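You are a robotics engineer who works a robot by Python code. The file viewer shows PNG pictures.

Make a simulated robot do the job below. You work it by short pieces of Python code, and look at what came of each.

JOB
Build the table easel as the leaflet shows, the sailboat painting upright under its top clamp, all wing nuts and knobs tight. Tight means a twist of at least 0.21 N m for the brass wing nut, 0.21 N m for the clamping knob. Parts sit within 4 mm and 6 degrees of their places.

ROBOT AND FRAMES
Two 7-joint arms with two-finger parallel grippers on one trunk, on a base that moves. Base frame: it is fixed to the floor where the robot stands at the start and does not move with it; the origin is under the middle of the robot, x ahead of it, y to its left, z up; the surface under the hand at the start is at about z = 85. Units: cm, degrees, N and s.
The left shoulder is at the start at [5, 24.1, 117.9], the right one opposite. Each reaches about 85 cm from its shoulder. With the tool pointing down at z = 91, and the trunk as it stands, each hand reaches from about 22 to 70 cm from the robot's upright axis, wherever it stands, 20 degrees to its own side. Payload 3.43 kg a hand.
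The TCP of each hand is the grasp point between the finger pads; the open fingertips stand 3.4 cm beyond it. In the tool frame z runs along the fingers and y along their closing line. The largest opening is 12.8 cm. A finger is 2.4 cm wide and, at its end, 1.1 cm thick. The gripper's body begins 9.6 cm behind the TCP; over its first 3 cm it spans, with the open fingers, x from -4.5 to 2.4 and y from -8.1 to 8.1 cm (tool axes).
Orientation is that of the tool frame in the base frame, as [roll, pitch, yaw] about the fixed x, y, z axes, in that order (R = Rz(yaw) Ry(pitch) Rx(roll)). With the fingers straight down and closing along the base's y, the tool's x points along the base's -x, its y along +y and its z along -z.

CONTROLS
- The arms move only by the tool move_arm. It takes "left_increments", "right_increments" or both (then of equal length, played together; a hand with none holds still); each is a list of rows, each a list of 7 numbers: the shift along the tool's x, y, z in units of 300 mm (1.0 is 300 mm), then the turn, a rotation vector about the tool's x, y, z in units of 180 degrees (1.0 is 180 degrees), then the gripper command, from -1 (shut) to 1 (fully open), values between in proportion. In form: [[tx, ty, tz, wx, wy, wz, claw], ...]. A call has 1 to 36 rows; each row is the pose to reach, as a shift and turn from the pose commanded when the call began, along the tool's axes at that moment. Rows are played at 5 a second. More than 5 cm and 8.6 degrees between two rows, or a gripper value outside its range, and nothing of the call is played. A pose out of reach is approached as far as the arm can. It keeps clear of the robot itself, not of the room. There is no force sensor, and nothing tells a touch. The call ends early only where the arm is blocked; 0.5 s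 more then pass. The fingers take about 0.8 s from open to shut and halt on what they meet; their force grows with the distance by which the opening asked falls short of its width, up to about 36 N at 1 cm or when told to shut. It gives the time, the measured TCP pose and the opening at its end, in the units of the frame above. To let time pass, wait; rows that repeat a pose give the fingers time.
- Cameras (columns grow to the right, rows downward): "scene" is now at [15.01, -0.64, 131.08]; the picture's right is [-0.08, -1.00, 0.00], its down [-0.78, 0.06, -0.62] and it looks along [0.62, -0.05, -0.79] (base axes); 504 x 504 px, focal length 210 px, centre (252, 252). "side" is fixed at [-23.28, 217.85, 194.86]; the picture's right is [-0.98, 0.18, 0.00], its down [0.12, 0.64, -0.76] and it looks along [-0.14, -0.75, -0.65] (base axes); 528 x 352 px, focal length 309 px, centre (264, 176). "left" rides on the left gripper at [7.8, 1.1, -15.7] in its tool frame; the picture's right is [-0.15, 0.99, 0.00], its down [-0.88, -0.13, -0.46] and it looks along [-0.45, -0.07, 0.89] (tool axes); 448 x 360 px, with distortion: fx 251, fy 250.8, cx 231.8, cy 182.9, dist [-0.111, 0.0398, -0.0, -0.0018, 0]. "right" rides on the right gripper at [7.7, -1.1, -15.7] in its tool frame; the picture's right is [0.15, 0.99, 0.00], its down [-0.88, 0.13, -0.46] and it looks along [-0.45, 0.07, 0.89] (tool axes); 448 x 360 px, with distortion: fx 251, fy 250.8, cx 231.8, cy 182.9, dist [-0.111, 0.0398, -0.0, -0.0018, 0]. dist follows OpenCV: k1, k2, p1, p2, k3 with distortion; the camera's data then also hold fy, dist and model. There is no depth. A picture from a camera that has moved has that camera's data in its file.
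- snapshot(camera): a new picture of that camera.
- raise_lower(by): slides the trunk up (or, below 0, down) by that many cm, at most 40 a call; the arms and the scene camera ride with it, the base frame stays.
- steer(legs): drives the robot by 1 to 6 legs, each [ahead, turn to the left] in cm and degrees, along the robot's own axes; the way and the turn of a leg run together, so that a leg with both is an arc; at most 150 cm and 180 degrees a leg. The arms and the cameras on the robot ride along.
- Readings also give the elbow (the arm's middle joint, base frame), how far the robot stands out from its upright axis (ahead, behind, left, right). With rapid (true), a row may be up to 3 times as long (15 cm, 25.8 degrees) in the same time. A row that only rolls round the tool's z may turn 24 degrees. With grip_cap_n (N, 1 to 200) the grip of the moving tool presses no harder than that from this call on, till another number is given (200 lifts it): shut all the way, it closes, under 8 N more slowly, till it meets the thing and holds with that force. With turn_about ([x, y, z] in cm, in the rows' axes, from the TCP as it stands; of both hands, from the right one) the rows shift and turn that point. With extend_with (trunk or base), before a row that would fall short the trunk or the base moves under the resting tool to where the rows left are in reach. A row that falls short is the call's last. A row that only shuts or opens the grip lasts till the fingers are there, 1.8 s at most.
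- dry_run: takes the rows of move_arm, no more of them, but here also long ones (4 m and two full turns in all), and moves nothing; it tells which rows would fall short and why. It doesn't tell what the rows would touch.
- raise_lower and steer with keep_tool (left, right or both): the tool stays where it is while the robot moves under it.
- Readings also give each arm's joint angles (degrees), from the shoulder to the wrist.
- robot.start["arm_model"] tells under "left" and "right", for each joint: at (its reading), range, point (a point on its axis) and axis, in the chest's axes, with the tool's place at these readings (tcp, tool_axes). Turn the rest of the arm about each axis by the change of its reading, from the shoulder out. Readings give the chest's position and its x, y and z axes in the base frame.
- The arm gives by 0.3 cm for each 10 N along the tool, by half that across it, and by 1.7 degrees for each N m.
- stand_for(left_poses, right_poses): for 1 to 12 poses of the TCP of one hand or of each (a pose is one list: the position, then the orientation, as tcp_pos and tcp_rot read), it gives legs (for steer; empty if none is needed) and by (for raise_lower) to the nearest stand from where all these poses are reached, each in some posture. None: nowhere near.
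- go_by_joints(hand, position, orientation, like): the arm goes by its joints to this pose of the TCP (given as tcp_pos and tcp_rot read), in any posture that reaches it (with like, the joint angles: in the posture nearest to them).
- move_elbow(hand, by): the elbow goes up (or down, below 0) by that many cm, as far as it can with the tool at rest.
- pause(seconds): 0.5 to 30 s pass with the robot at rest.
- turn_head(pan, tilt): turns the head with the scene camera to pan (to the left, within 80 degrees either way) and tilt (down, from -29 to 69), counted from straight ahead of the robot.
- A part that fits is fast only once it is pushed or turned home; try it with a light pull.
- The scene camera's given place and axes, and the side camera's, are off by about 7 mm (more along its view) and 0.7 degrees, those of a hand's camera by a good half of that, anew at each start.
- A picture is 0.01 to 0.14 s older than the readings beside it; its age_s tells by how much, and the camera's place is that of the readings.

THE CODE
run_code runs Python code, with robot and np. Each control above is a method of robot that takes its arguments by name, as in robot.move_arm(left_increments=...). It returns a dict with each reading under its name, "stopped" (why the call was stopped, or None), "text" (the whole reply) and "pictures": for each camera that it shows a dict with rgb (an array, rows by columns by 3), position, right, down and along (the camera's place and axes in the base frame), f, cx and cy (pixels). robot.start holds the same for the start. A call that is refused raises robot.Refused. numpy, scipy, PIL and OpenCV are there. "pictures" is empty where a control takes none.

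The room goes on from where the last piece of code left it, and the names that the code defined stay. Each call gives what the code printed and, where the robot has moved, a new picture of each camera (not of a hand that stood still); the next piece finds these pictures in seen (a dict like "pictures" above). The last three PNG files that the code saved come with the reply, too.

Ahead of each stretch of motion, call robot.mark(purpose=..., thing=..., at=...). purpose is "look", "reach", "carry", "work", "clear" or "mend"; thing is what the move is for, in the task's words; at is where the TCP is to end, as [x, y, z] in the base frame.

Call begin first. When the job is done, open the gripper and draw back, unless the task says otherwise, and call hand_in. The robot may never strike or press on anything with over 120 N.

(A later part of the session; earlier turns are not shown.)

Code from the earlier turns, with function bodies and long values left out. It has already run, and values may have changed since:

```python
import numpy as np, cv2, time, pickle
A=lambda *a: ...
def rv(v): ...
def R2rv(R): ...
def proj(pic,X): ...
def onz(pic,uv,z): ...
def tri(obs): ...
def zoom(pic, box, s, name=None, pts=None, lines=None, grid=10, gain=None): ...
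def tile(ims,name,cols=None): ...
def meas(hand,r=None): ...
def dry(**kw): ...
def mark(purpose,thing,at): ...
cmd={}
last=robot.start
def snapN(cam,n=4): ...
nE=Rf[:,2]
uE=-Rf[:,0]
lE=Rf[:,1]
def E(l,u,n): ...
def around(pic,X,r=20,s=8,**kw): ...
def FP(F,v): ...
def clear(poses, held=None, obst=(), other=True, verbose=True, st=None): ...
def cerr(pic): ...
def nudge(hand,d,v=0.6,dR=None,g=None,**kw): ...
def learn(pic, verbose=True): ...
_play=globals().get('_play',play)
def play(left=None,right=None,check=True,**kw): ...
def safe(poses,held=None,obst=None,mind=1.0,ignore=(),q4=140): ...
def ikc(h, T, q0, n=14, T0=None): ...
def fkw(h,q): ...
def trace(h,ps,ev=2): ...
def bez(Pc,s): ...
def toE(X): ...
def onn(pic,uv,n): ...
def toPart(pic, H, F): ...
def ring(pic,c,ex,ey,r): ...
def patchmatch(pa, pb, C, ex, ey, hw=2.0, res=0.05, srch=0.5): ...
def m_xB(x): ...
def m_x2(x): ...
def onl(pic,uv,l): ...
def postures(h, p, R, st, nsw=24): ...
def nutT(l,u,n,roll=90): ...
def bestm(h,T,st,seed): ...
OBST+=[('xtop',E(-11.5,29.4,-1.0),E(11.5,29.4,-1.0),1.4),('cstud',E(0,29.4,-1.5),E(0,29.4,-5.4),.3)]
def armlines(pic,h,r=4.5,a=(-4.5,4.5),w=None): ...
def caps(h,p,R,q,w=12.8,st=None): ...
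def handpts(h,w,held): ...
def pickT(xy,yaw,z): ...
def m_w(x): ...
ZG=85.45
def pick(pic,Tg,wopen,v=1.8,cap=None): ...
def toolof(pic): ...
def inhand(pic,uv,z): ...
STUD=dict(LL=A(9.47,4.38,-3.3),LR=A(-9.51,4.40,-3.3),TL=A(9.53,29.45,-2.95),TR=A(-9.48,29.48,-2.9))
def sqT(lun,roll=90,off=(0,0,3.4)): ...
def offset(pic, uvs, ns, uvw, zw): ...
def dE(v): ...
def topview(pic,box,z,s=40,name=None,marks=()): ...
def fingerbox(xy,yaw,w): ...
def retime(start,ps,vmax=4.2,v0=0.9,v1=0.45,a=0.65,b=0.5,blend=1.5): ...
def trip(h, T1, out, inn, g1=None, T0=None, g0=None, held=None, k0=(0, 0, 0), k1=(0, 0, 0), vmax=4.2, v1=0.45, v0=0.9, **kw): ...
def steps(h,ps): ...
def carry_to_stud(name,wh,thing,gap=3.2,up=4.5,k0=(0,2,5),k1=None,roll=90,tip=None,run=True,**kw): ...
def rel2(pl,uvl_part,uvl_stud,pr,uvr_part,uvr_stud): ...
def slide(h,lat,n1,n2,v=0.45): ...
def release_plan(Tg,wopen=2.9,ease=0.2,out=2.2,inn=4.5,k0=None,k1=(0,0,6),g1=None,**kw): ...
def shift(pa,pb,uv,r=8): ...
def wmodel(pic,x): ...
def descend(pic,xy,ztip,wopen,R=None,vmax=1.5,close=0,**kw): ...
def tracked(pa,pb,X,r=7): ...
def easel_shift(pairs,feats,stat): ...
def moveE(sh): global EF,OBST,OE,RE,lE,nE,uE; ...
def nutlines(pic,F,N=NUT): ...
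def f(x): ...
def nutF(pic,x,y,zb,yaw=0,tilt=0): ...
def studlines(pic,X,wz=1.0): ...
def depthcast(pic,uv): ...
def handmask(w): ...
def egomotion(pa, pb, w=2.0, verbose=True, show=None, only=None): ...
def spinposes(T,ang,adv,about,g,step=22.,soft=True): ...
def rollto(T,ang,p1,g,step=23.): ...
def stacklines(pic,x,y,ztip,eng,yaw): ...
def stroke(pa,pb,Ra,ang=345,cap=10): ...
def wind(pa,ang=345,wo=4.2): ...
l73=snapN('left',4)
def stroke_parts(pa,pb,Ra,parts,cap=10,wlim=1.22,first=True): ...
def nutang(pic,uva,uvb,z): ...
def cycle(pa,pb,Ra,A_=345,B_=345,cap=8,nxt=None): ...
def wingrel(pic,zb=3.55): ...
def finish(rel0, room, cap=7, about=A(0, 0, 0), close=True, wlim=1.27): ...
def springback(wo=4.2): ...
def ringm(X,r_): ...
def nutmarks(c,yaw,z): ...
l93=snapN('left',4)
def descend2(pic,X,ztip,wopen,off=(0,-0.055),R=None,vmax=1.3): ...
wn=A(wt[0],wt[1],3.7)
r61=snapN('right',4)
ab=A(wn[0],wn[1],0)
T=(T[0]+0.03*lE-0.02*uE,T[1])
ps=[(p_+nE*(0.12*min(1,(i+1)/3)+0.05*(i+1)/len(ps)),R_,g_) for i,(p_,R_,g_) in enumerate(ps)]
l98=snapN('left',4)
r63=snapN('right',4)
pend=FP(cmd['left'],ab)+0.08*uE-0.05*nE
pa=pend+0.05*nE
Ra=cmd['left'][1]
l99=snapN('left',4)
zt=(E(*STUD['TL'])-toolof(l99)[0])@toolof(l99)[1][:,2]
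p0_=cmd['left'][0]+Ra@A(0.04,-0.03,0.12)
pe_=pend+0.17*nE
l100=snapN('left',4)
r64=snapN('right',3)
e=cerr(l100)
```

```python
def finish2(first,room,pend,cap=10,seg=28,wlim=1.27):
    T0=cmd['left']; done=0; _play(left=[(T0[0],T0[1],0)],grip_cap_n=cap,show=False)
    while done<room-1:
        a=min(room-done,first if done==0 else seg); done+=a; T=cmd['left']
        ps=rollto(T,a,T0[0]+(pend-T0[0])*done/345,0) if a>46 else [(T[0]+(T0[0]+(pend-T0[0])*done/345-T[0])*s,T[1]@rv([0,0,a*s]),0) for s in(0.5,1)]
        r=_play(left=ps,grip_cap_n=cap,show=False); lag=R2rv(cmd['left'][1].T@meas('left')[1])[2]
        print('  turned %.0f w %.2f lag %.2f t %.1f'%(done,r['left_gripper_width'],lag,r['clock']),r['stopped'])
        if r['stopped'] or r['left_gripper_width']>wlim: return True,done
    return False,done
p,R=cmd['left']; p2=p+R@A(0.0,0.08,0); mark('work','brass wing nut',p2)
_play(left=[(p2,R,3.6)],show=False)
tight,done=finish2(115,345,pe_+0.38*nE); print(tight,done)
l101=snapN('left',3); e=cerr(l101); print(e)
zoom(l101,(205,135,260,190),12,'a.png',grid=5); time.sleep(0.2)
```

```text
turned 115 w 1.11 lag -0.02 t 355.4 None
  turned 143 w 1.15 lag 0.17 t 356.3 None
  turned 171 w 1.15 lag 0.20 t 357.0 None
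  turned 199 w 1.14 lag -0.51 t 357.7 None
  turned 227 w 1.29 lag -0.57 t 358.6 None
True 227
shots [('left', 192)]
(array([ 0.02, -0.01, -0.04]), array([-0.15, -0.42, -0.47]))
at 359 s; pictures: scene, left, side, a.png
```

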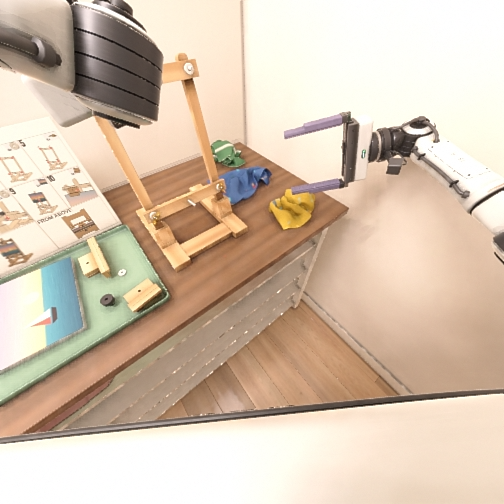

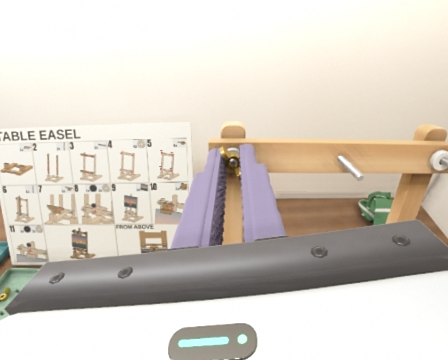

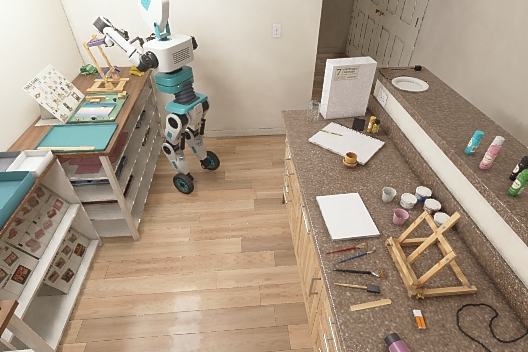

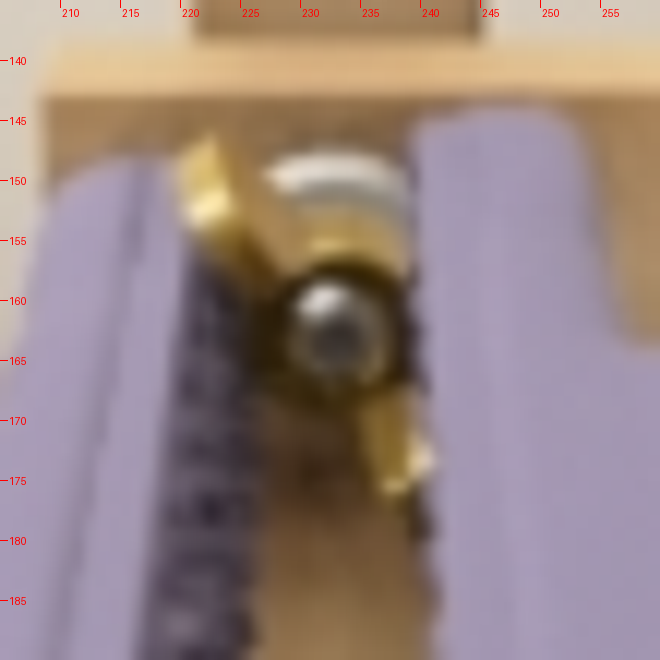

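```python
p,R=cmd['left']; mark('work','brass wing nut',p)
r=_play(left=[(p,R@rv([0,0,a]),0) for a in (4,7)],grip_cap_n=10)
if r['left_gripper_width']>=1.35:
    mark('clear','brass wing nut',p); l102,l103=springback(); print(wingrel(l103))
    tile([zoom(p_,(205,135,260,190),12,grid=5) for p_ in (l102,l103)],'b.png',2); time.sleep(0.2)
```

```text
t 360.0 stopped None base [-2.79, -14.76, -40.1] chest z 118.23
  left [ 54.22 -34.39 122.12] [172.1, -77.9, 2.2] w 1.42 q [142.4, 16.9, -131.4, 113.1, 59.2, -90.7, -56.7] err(tool) [-0.14 -0.1  -0.18] [ 0.17  0.04 -0.72]
shots [('left', 193)]
shots [('left', 194)]
ego [-0.12  0.03 -0.01  0.14 -0.03  0.7 ] sd [0.01 0.02 0.01 0.02 0.02 0.01] n 91 med 0.05 readings [-0.15  0.04  0.11  0.07 -0.07  0.65]
twist about 0.41 N m
(-25.9, 0.69)
at 361 s; pictures: scene, left, side, b.png
```

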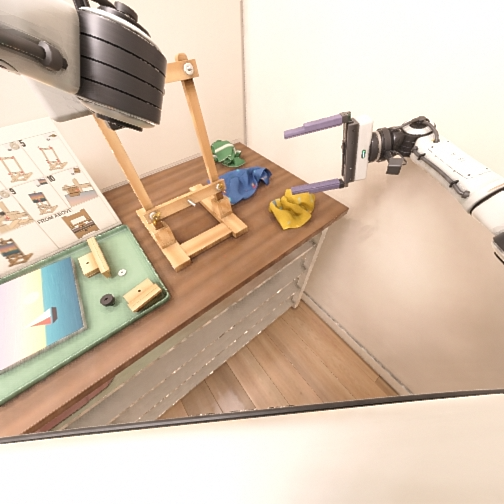

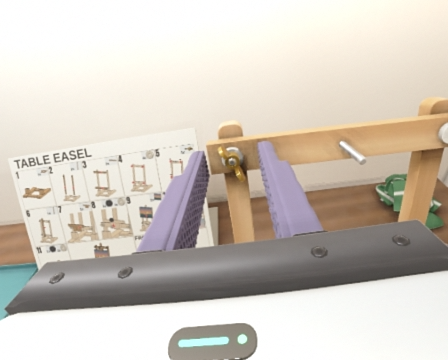

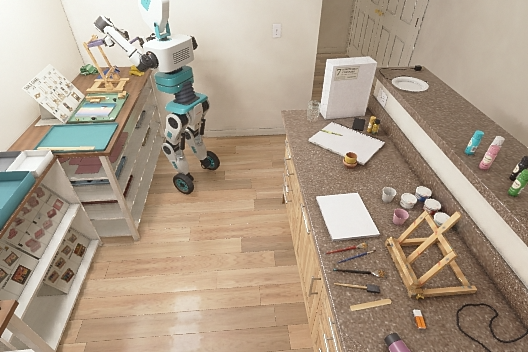

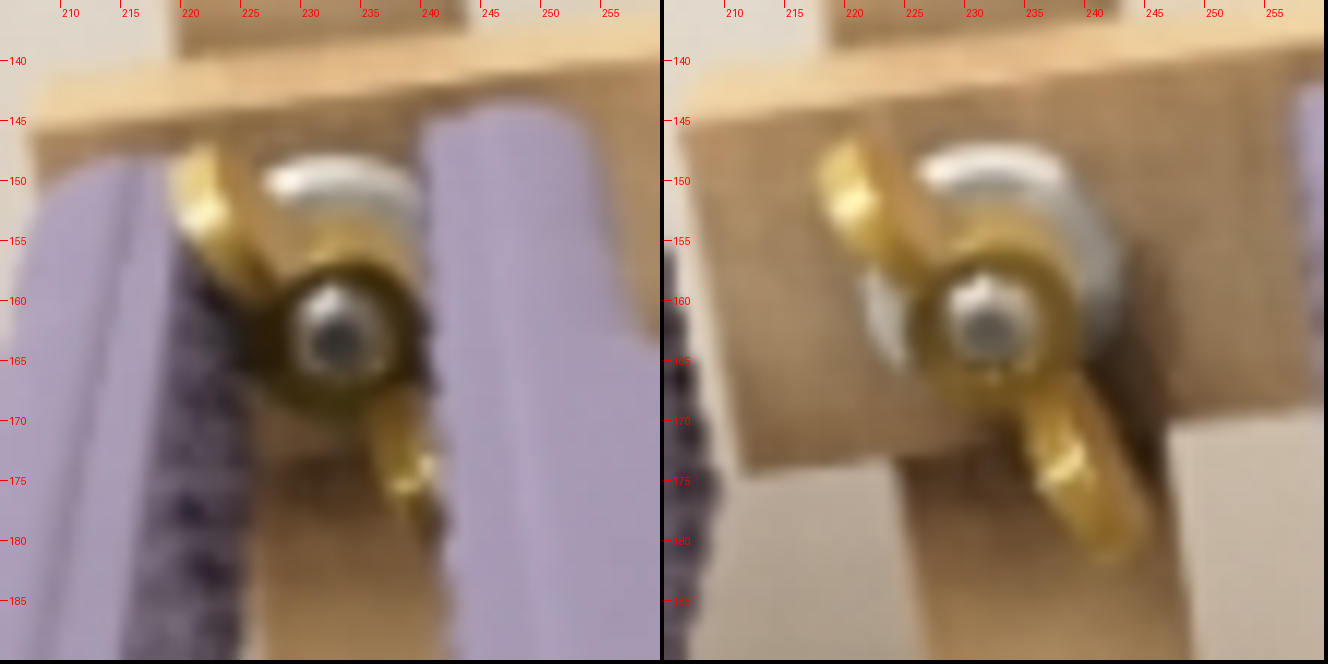

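```python
OBST.append(('nutTL',E(9.4,29.4,-2.6),E(9.4,29.4,-2.9),1.7))
XB=onz(l93,(287.6,165.6),ZG+0.85); print(XB)
yb=-55; dv=rv([0,0,yb])@A(1,0,0)
Tg=pickT(XB[:2]+0.18*dv[:2]+A(0.15,0),yb,ZG+0.25); Th=(Tg[0]+A(0,0,3.2),Tg[1])
ps=trip('left',Th,-3.0*nE,(0,0,1.0),g1=2.6,k0=-2*nE+5*lE-1*uE,k1=(-2,-2,6),q6max=96,dmin=29,v1=0.8,zmin=91)
print(len(ps),steps('left',ps)); trace('left',ps,4)
safe({'left':ps[3:]},None,None,1.5,ignore=('table',))
mark('reach','brass wing nut',Tg[0]); play(left=ps)
l104=snapN('left',4); learn(l104)
FB=(A(*XB[:2],ZG),rv([0,0,-38]))
tile([zoom(l104,(170,100,320,220),6,lines=nutlines(l104,FB)),topview(l104,(60,6,72,16),86.6,55,marks=fingerbox(toolof(l104)[0],yb,1.9))],'b.png',2); time.sleep(0.2)
```

```text
[66.77 10.47 86.3 ]
route cost 21.9 [-13.  -9.   3.   0.  -2.  -0. -12.  -9.  -1.  -4.  -4.  -2.]
25 (np.float64(3.811857754221663), np.float64(7.584347215454641))
   0 [ 54. -34. 122.] 0.02 [ 143.   16. -131.  114.   60.  -91.  -57.] [ 36.  -6. 142.]
   4 [ 49. -28. 120.] 0.0 [ 147.   27. -124.  126.   71.  -95.  -46.] [ 37.  -0. 141.]
   8 [ 51. -20. 116.] 0.0 [ 148.   45. -125.  131.   79.  -94.  -31.] [ 40.   8. 137.]
   12 [ 54. -12. 110.] 0.0 [ 148.   64. -131.  128.   81.  -95.  -23.] [ 41.  16. 130.]
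   16 [ 59.  -3. 105.] 0.0 [ 148.   82. -136.  114.   81.  -97.  -22.] [ 40.  21. 123.]
   20 [65.  6. 98.] 0.02 [ 144.   88. -140.   88.   87.  -93.  -24.] [ 39.  23. 119.]
   24 [67. 10. 92.] 0.0 [ 135.   85. -145.   74.   96.  -82.  -29.] [ 39.  22. 120.]
rows 22 ik {'left': 0.02} closest [((2.6, 0), ('left', 'finger', 'nutTL')), ((3.4, 21), ('left', 'finger', 'table')), ((3.5, 0), ('left', 'finger', 'stud')), ((4.6, 0), ('left', 'finger', 'xtop')), ((5.4, 0), ('left', 'finger', 'uprL')), ((6.6, 21), ('left', 'finger', 'leaf'))]
   left q end [ 135.   85. -145.   74.   96.  -82.  -29.] min [ 135.   23. -145.   74.   68.  -97.  -50.] max [ 149.   88. -123.  131.   96.  -82.  -22.]
t 366.4 stopped None base [-2.79, -14.76, -40.1] chest z 117.89
  left [67.03 10.3  92.21] [180.0, -0.1, 124.8] w 2.58 q [124.0, 85.8, -130.9, 73.4, 94.2, -84.1, -28.8] err(tool) [-0.02 -0.01  0.09] [-0.   0.1  0.2]
shots [('left', 195)]
learn [ 0.03 -0.01  0.01  0.01 -0.01 -0.03] err now [ 0.1  -0.01  0.02] [-0.06  0.03  0.12]
at 366 s; pictures: scene, left, side, b.png
```

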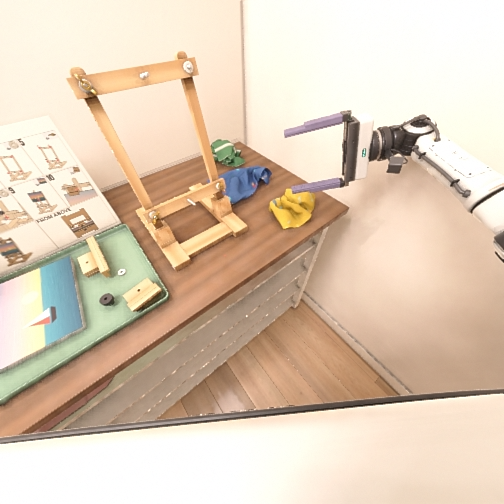

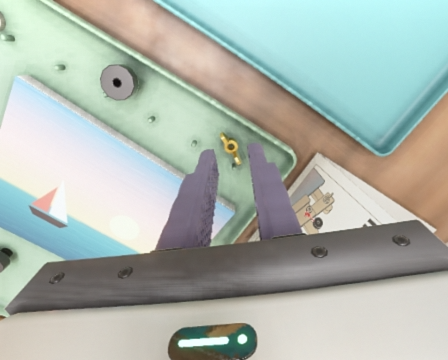

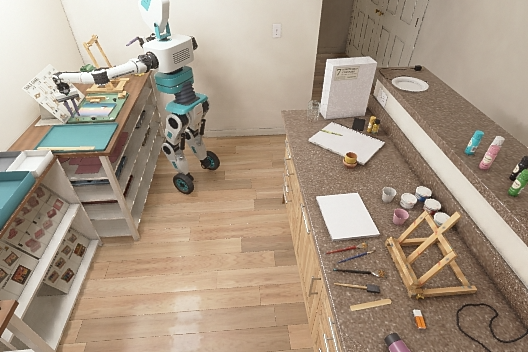

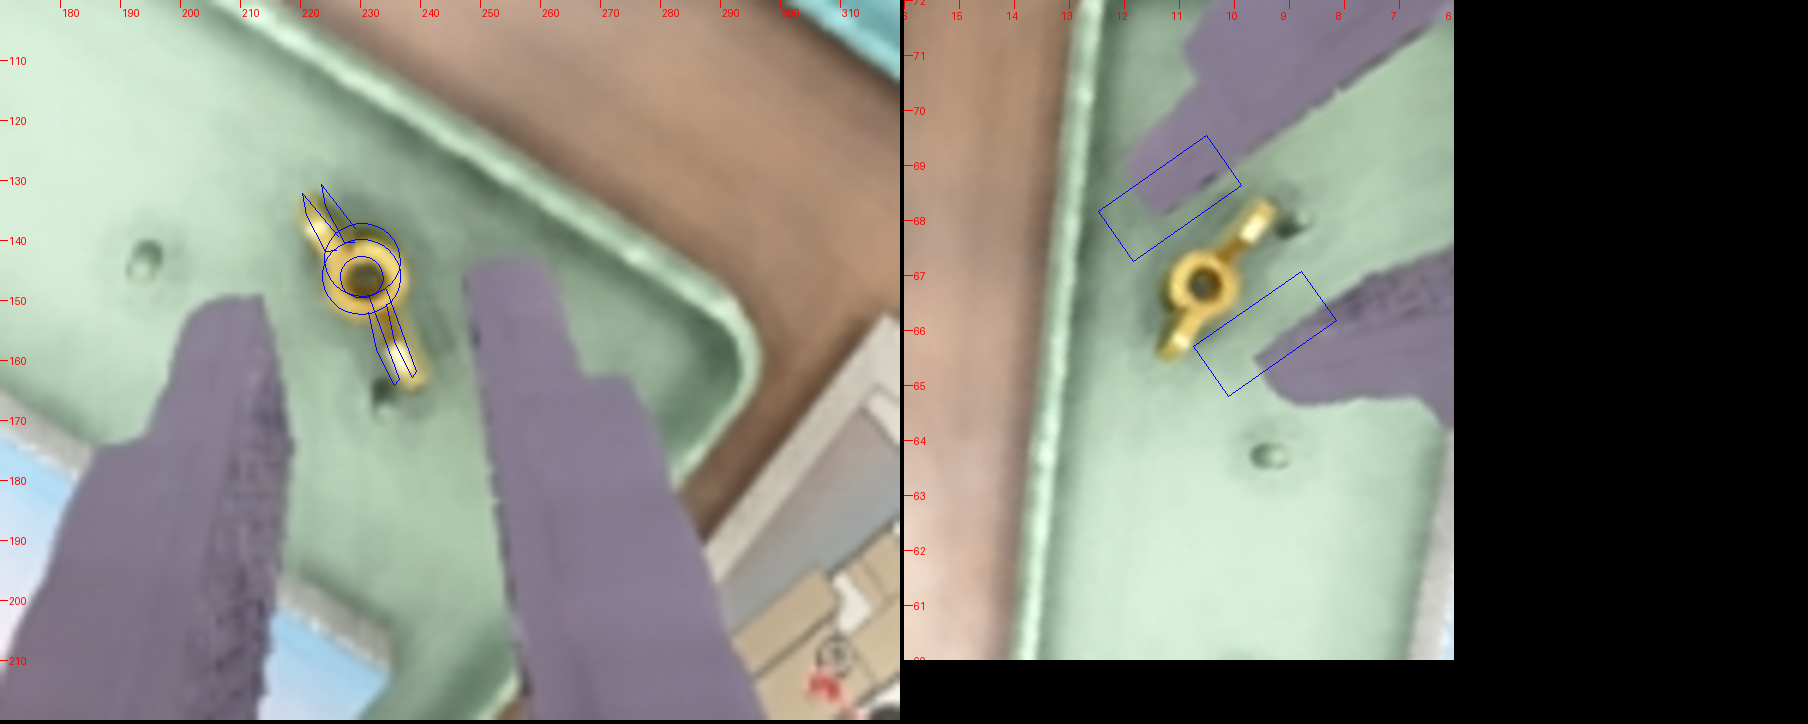

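```python
X=onz(l104,(230.8,146.3),ZG+0.85); print(X)
Tg,ps=descend2(l104,X,ZG+0.27,1.9,off=(0.17,-0.03)); print(Tg,len(ps))
mark('reach','brass wing nut',Tg); play(left=ps,grip_cap_n=200)
l105=snapN('left',4); print(cerr(l105),wingrel(l105))
tile([zoom(l105,(212,138,254,192),13,grid=5,lines=nutlines(l105,nutF(l105,0.17,-0.05,3.65,-17))),zoom(l105,(212,138,254,192),13,grid=5)],'d.png',2); time.sleep(0.2)
```

```text
[66.82 10.48 86.3 ]
[66.84 10.37 89.12] 5
t 368.2 stopped None base [-2.79, -14.76, -40.1] chest z 117.89
  left [66.64 10.6  89.07] [180.0, -0.1, 124.8] w 1.05 q [119.4, 85.5, -132.3, 73.4, 95.8, -78.3, -28.9] err(tool) [ 0.3  -0.03  0.05] [0.01 0.1  0.17]
shots [('left', 196)]
(array([ 0.06,  0.19, -0.01]), array([0.03, 0.27, 0.26])) (-11.2, 0.35)
at 368 s; pictures: scene, left, side, d.png
```

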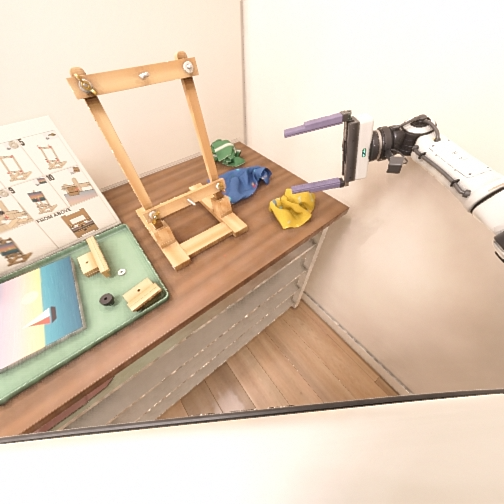

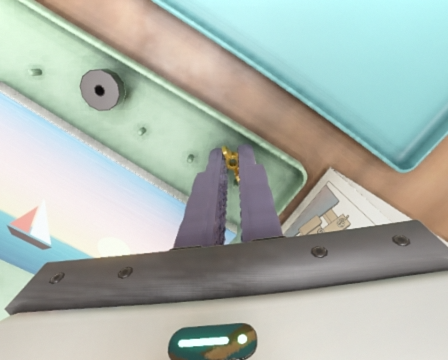

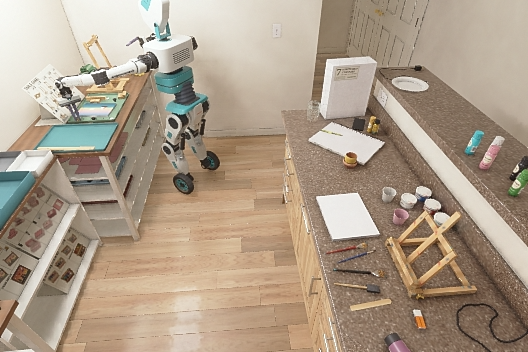

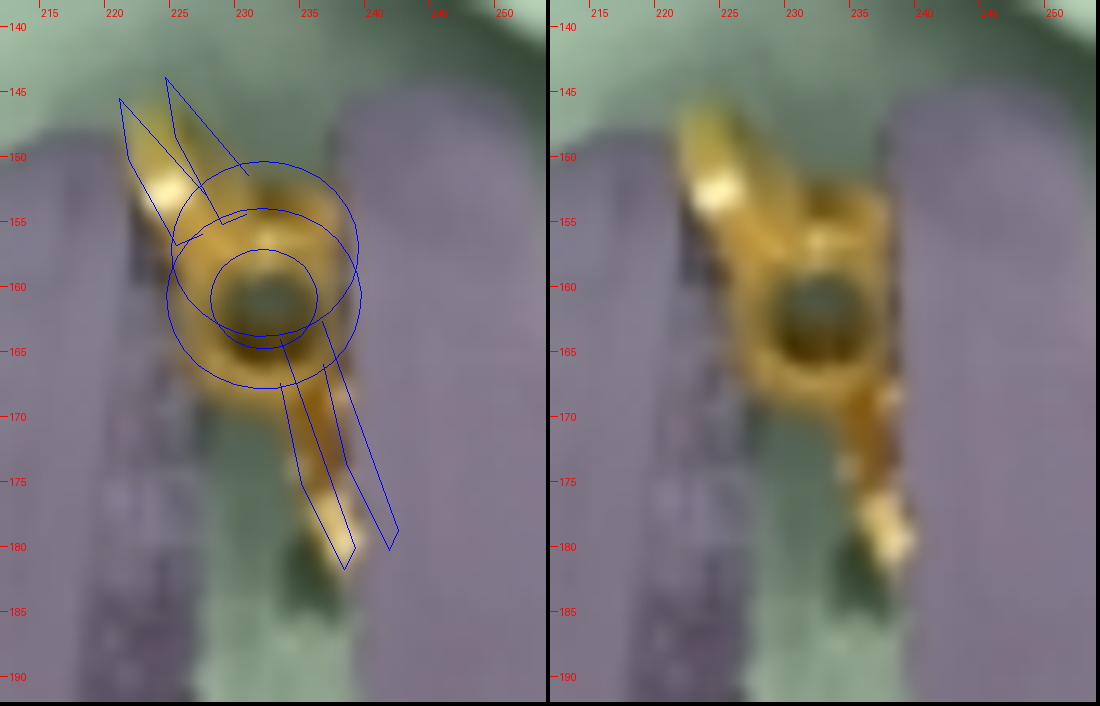

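```python
wt=inhand(l105,(232.5,162.6),2.8); wn=A(wt[0],wt[1],3.65); print(wn)
STUD['TR']=A(-9.68,29.33,-2.95)
ps=carry_to_stud('TR',wn,'brass wing nut',gap=2.4,run=False,roll=90,up=3,k0=(-2,-2,6),k1=-5*nE+4*lE-1*uE,q6max=100,dmin=29); print(dry(left=ps)); trace('left',ps,3)
safe({'left':ps[2:]},None,None,1.5,ignore=('table',))
mark('carry','brass wing nut',ps[-1][0]); play(left=ps)
l106=snapN('left',4); r65=snapN('right',4); learn(l106)
X=E(*STUD['TR'])
tile([zoom(l106,(210,128,256,178),12,grid=5,lines=studlines(l106,X,0.85)),zoom(l106,(210,128,256,178),12,grid=5),around(r65,X-nE,20,15,pts=[proj(r65,X)])],'a.png',3); time.sleep(0.2)
```

```text
[ 0.04 -0.05  3.65]
route cost 2.9 [-1. -1. -1. -5. -3. -4.  1. -1.  1.  3. -2.  3.]
24 (np.float64(3.7852032144308216), np.float64(5.155688716887358))
rows 24 ik {'left': 0.01} closest [((1.1, 0), ('left', 'finger', 'table')), ((1.9, 23), ('left', 'finger', 'stud')), ((3.1, 23), ('left', 'finger', 'xtop')), ((3.3, 19), ('left', 'finger', 'cstud')), ((3.7, 15), ('left', 'finger', 'uprL')), ((3.9, 23), ('left', 'finger', 'uprR'))]
   left q end [ 124.  -12. -121.   67.   61.  -93.   16.] min [ 120.  -12. -132.   67.   61.  -98.  -29.] max [ 132.   90. -114.  124.   95.  -80.   36.]
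every row is in reach
   0 [67. 10. 90.] 0.01 [ 120.   86. -132.   74.   95.  -80.  -29.] [ 39.  22. 119.]
   3 [65.  7. 96.] 0.01 [ 128.   89. -126.   86.   88.  -90.  -20.] [ 38.  23. 118.]
   6 [ 61.  -3. 101.] 0.0 [ 132.   87. -123.  108.   83.  -92.   -3.] [ 39.  22. 119.]
   9 [ 57. -12. 105.] 0.0 [ 132.   72. -121.  121.   80.  -90.   15.] [ 42.  17. 124.]
   12 [ 53. -22. 109.] 0.0 [ 131.   51. -117.  123.   77.  -91.   30.] [ 44.   8. 131.]
   15 [ 50. -32. 113.] 0.0 [ 130.   28. -114.  115.   74.  -95.   36.] [ 42.  -4. 135.]
   18 [ 48. -42. 118.] 0.0 [ 129.    7. -115.   98.   69.  -98.   31.] [ 37. -14. 137.]
   21 [ 48. -51. 122.] 0.01 [ 126.   -9. -119.   74.   62.  -95.   19.] [ 32. -20. 135.]
   23 [ 49. -53. 123.] 0.0 [ 124.  -12. -121.   67.   61.  -93.   16.] [ 31. -22. 134.]
rows 22 ik {'left': 0.01} closest [((1.9, 21), ('left', 'finger', 'stud')), ((3.1, 21), ('left', 'finger', 'xtop')), ((3.3, 17), ('left', 'finger', 'cstud')), ((3.7, 13), ('left', 'finger', 'uprL')), ((3.9, 21), ('left', 'finger', 'uprR')), ((4.6, 0), ('left', 'finger', 'table'))]
   left q end [ 125.  -12. -121.   67.   61.  -92.   16.] min [ 125.  -12. -129.   67.   61.  -98.  -26.] max [ 132.   90. -114.  124.   92.  -87.   36.]
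t 373.5 stopped None base [-2.79, -14.76, -40.1] chest z 117.72
  left [ 49.25 -52.87 122.47] [102.2, 0.0, 84.1] w 1.05 q [122.2, -10.1, -117.0, 67.2, 56.7, -95.1, 14.6] err(tool) [ 0.19 -0.23  0.08] [ 0.2   0.14 -0.03]
shots [('left', 197)]
shots [('right', 198)]
learn [ 0.03  0.   -0.01  0.01  0.01  0.01] err now [0.1  0.06 0.07] [-0.    0.15  0.1 ]
at 373 s; pictures: scene, left, side, a.png
```

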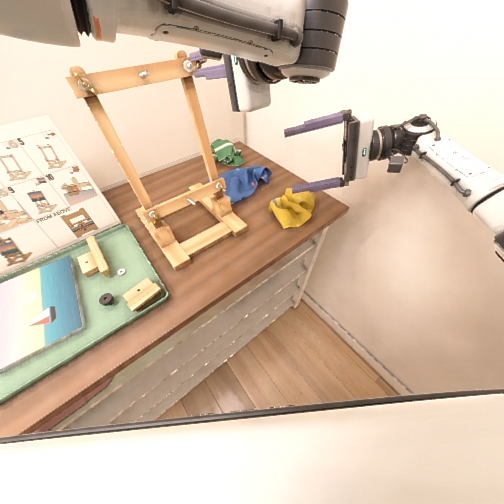

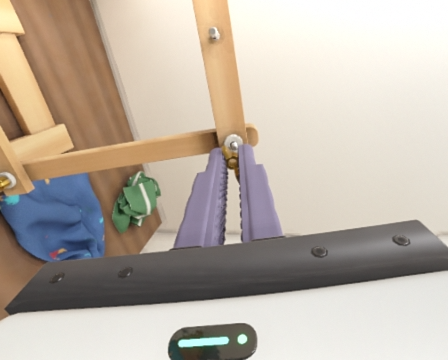

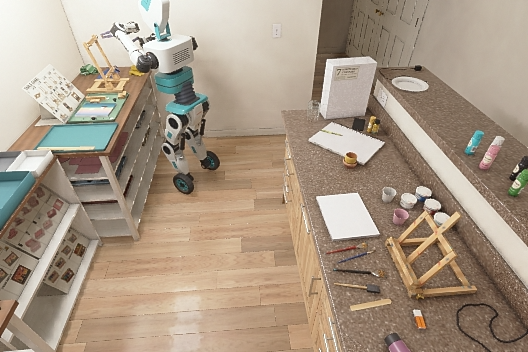

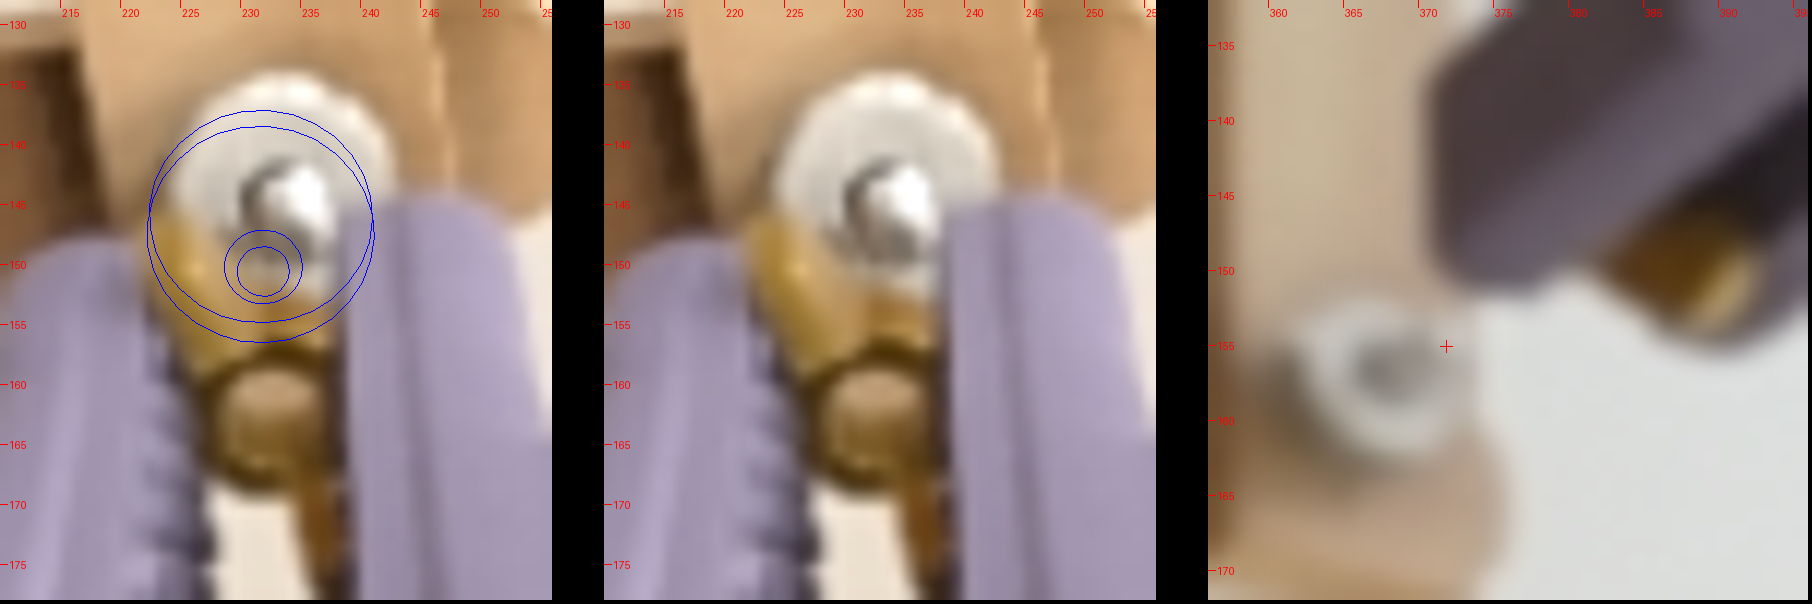

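```python
wt=inhand(l106,(232.5,162.7),2.8); wn=A(wt[0],wt[1],3.65)
t_=tri([(l106,(234.0,148.2)),(r65,(371.8,155.0))]); t_=toE(t_[0] if isinstance(t_,tuple) else t_); print(t_)
nn=float(np.clip((t_[2]-2.95)/2,-3.15,-2.8))
S_=onn(l106,(234.0,148.2),nn); W_=toE(FP(toolof(l106),wn)); dd=S_-W_; print(S_,W_,dd)
mark('carry','brass wing nut',cmd['left'][0]+dE(dd))
nudge('left',dE(dd-A(0,0.0,0.3)),v=1.0)
l107=snapN('left',4); r66=snapN('right',4)
X=FP(toolof(l107),wn+A(0,0,0.3))
tile([zoom(l107,(210,132,256,182),12,grid=5,lines=studlines(l107,X,0.85)),zoom(l107,(210,132,256,182),12,grid=5),around(r66,E(*STUD['TR']),20,15,pts=[])],'a.png',3); time.sleep(0.2)
```

```text
[-9.53 29.5  -2.72]
[-9.52 29.55 -2.83] [-9.6  29.42 -5.25] [0.09 0.13 2.42]
t 374.6 stopped None base [-2.79, -14.76, -40.1] chest z 117.72
  left [ 51.37 -53.06 122.27] [102.0, -0.1, 84.2] w 1.05 q [120.7, -9.0, -117.9, 65.3, 55.3, -92.8, 13.6] err(tool) [ 0.13 -0.11  0.06] [-0.01  0.25  0.04]
shots [('left', 199)]
shots [('right', 200)]
at 375 s; pictures: scene, left, side, a.png
```

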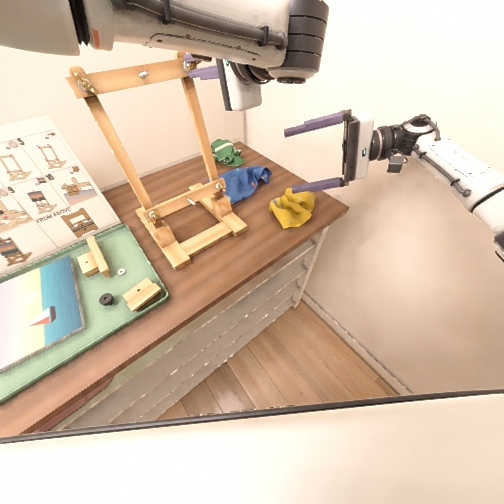

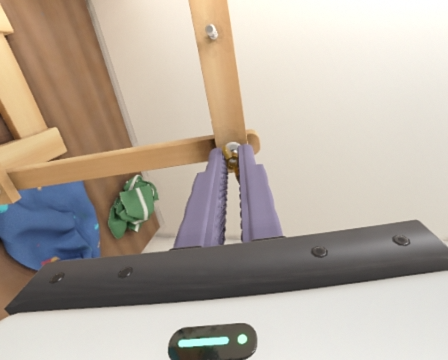

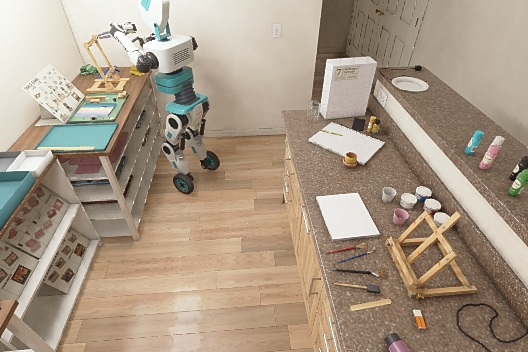

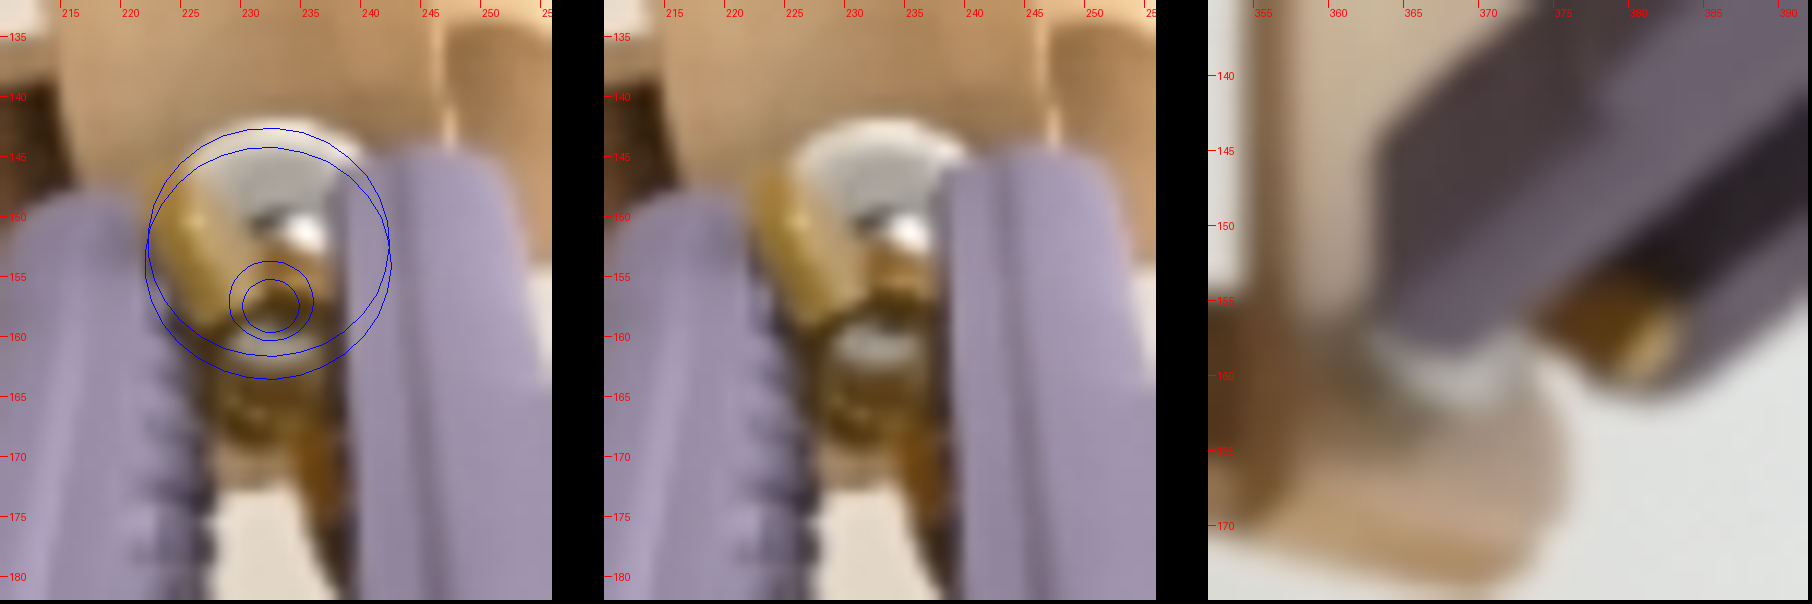

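```python
ps=slide('left',(0.06,0.09),0.06,0.82,v=0.26)
mark('work','brass wing nut',ps[-1][0]); play(left=ps)
l108=snapN('left',4); r67=snapN('right',4); e=cerr(l108); print(e,RE.T@e[0])
print(shift(r66,r67,(372,95),6),shift(r66,r67,(356,66),5),shift(r66,r67,(290,50),6))
X=FP(toolof(l108),wn+A(0,0,-0.45))
tile([zoom(l108,(210,132,256,182),12,grid=5,lines=studlines(l108,X,0.85)),zoom(l108,(210,132,256,182),12,grid=5),around(r67,E(*STUD['TR']),20,15,pts=[])],'a.png',3); time.sleep(0.2)
print(last["left joints allow a turn about the tool's z of"])
ab=A(wn[0],wn[1],0)
for a in(180,190,200):
    ps=spinposes(cmd['left'],a,0.1,ab,0); print(a,dry(left=ps+spinposes(ps[-1][:2],-345,0,A(0,0,0),4.2))[:200])
w=clear({'left':ps+spinposes(ps[-1][:2],-345,0,A(0,0,0),4.2)},None,OBST)
```

```text
t 375.9 stopped None base [-2.79, -14.76, -40.1] chest z 117.72
  left [ 51.99 -53.1  122.1 ] [102.3, 0.0, 84.1] w 1.05 q [120.2, -8.6, -118.1, 64.4, 54.9, -91.8, 12.9] err(tool) [ 0.1  -0.24 -0.12] [ 0.29  0.13 -0.04]
shots [('left', 201)]
shots [('right', 202)]
(array([ 0.04,  0.08, -0.11]), array([0.29, 0.18, 0.07])) [ 0.06  0.09 -0.1 ]
[-0.66  0.67] [-0.13  0.19] [0.04 0.22]
[130.0, -200.0]
180 every row is in reach
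190 every row is in reach
200 left hand would fall short: row 11, 12 (row 11: the arm would meet the robot's body; short by 0.1 cm and 10.0 degrees; another posture of the arm reaches the last pose; with extend_with the robot look
rows 28 ik {'left': 2.02} closest [((-0.6, 2), ('left', 'finger', 'stud')), ((-0.1, 24), ('left', 'finger', 'xtop')), ((0.8, 9), ('left', 'finger', 'uprR')), ((5.1, 24), ('left', 'finger', 'cstud')), ((6.5, 10), ('left', 'fore', 'head')), ((8.8, 27), ('Lcam', 'Rfinger'))]
   left q end [ 123.  -10. -122.   65.   59.  -89.  160.] min [ 121.  -21. -145.   65.   56.  -91. -170.] max [ 136.   -9. -119.   72.   84.  -73.  160.]
at 376 s; pictures: scene, left, side, a.png
```

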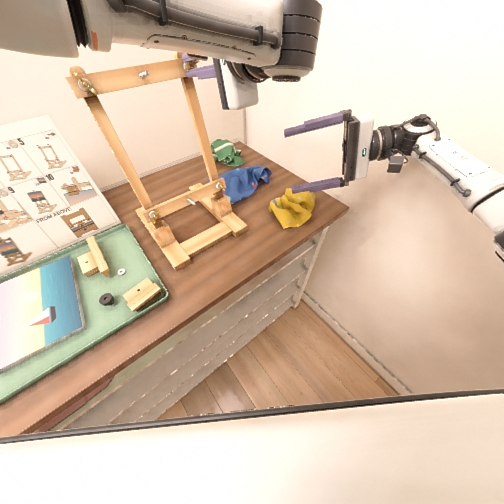

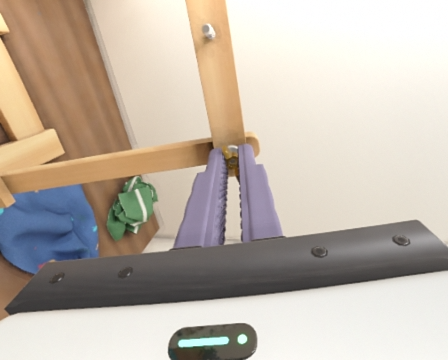

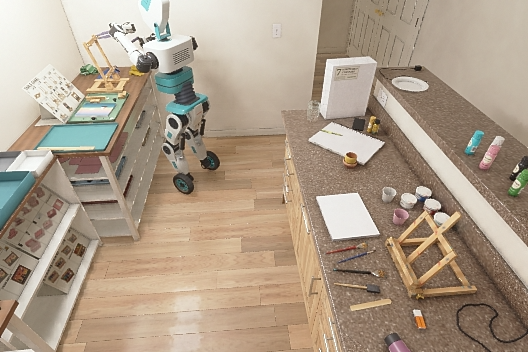

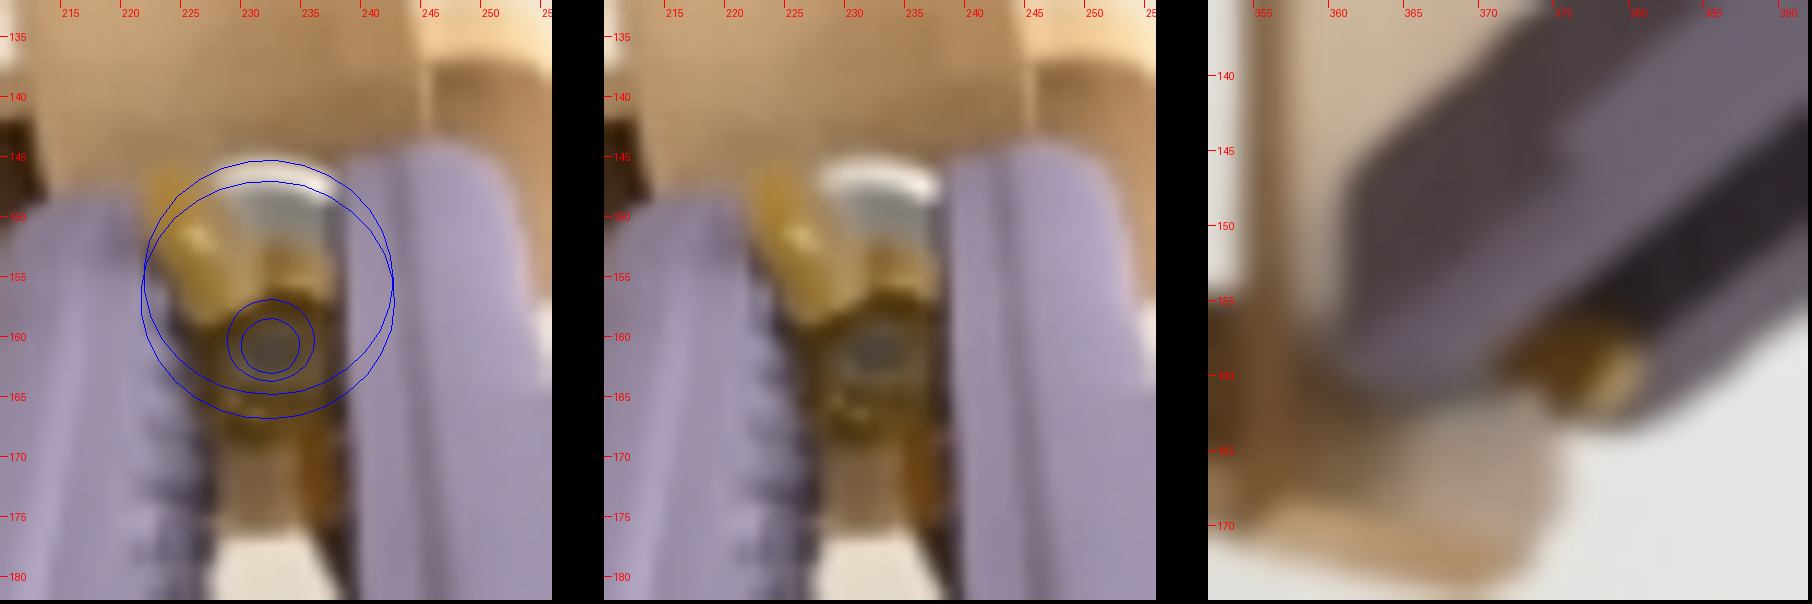

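```python
ps=spinposes(cmd['left'],182,0.05,ab,0)
mark('work','brass wing nut',ps[-1][0]); r=_play(left=ps,grip_cap_n=10)
l109=snapN('left',3); e=cerr(l109); print(e,RE.T@e[0],wingrel(l109))
assert not r['stopped'] and r['left_gripper_width']<1.25
pend=FP(cmd['left'],ab)-0.06*nE; pa=pend+0.0*nE
r=wind(pa); Ra=cmd['left'][1]
l110=snapN('left',4); e=cerr(l110); print(e,RE.T@e[0],last['left_elbow'],wingrel(l110))
zt=(E(*S_)-toolof(l110)[0])@toolof(l110)[1][:,2]; print(zt)
tile([zoom(l109,(212,140,252,188),14,grid=5),zoom(l110,(212,140,252,188),14,grid=5,lines=stacklines(l110,0,-0.055,zt,0.55,-32)),zoom(l110,(212,140,252,188),14,grid=5)],'a.png',3); time.sleep(0.2)
```

```text
t 378.3 stopped None base [-2.79, -14.76, -40.1] chest z 117.87
  left [ 52.01 -53.05 122.07] [-101.9, 1.7, -96.5] w 1.11 q [124.6, -11.0, -125.7, 65.2, 62.5, -87.3, -165.5] err(tool) [-0.09  0.16 -0.15] [ 0.12  0.1  -0.25]
shots [('left', 203)]
(array([ 0.02,  0.12, -0.04]), array([ 0.1 ,  0.12, -0.21])) [ 0.02  0.12 -0.03] (-17.0, 0.53)
t 382.6 stopped None base [-2.79, -14.76, -40.1] chest z 118.09
  left [ 52.08 -53.24 122.22] [-102.3, 16.3, -99.3] w 4.22 q [88.4, -6.7, -69.1, 64.7, -3.4, -106.2, 147.6] err(tool) [ 0.07  0.02 -0.03] [ 0.14 -0.28 -0.4 ]
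shots [('left', 204)]
(array([-0.  ,  0.11, -0.1 ]), array([ 0.2 , -0.14, -0.39])) [ 0.01  0.11 -0.1 ] [36.48, -23.03, 118.2] (-31.8, 0.91)
3.206368016578462
at 383 s; pictures: scene, left, side, a.png
```

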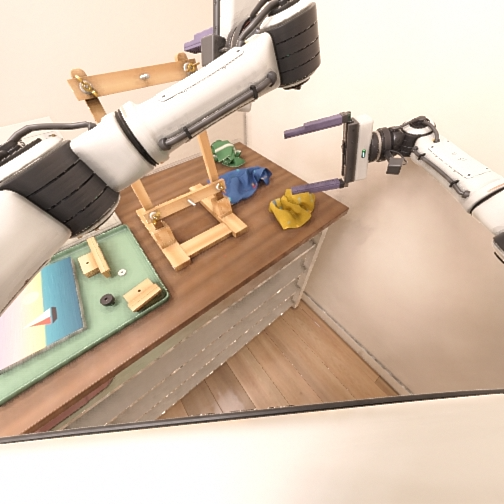

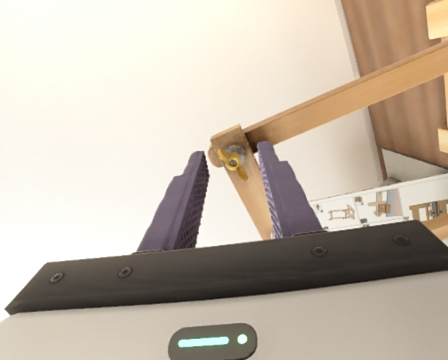

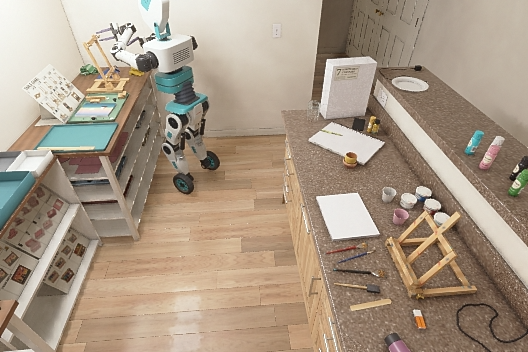

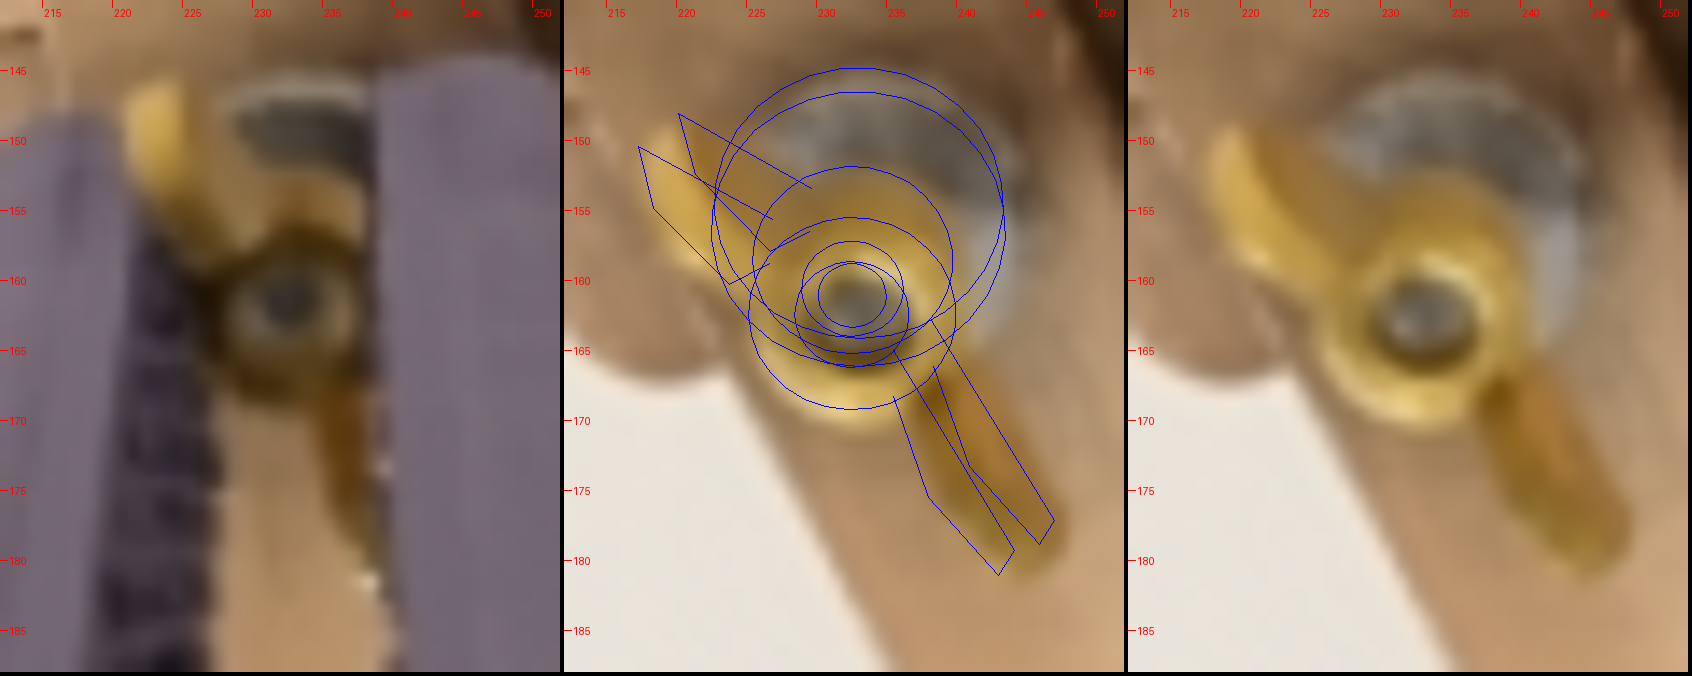

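```python
p0_=cmd['left'][0]+Ra@A(-0.06,0.05,0.06); pe_=pend+0.08*nE
mark('work','brass wing nut',p0_+0.3*nE)
_play(left=[(p0_,Ra,3.6)],show=False)
for k in range(3):
    ok=cycle(p0_+0.1*k*nE,pe_+0.1*(k+1)*nE,Ra,B_=345,nxt=p0_+0.1*(k+1)*nE)
    if not ok: break
l111=snapN('left',4); r68=snapN('right',3); e=cerr(l111); print(e,RE.T@e[0])
print(shift(r66,r68,(372,95),6),shift(r66,r68,(290,50),6))
tile([zoom(p_,(212,140,252,188),14,grid=5) for p_ in (l110,l111,l100)],'a.png',3); time.sleep(0.2)
```

```text
stroke: w 1.14 q [124.4, -11.2, -125.7, 64.8, 62.5, -87.3, -166.0] elbow z 134.03 t 389.1 None
 back: q [89.4, -6.0, -70.2, 65.1, -1.5, -106.2, 148.2] elbow z 118.29 t 393.5 None
 stroke: w 1.12 q [123.3, -10.4, -123.9, 64.6, 60.6, -88.3, -166.8] elbow z 133.62 t 399.9 None
 back: q [85.9, -7.6, -64.8, 64.7, -8.7, -105.6, 144.3] elbow z 116.53 t 404.2 None
 stroke: w 1.16 q [123.2, -10.5, -124.2, 64.5, 60.7, -88.1, -166.7] elbow z 133.77 t 410.5 None
 back: q [86.4, -7.1, -65.3, 64.9, -7.5, -105.7, 144.7] elbow z 116.86 t 415.0 None
shots [('left', 205)]
shots [('right', 206)]
(array([ 0.09,  0.11, -0.14]), array([-0.06,  0.01, -0.37])) [ 0.11  0.12 -0.12]
[ 0.21 -0.18] [-0.   -0.04]
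at 415 s; pictures: scene, left, side, a.png
```

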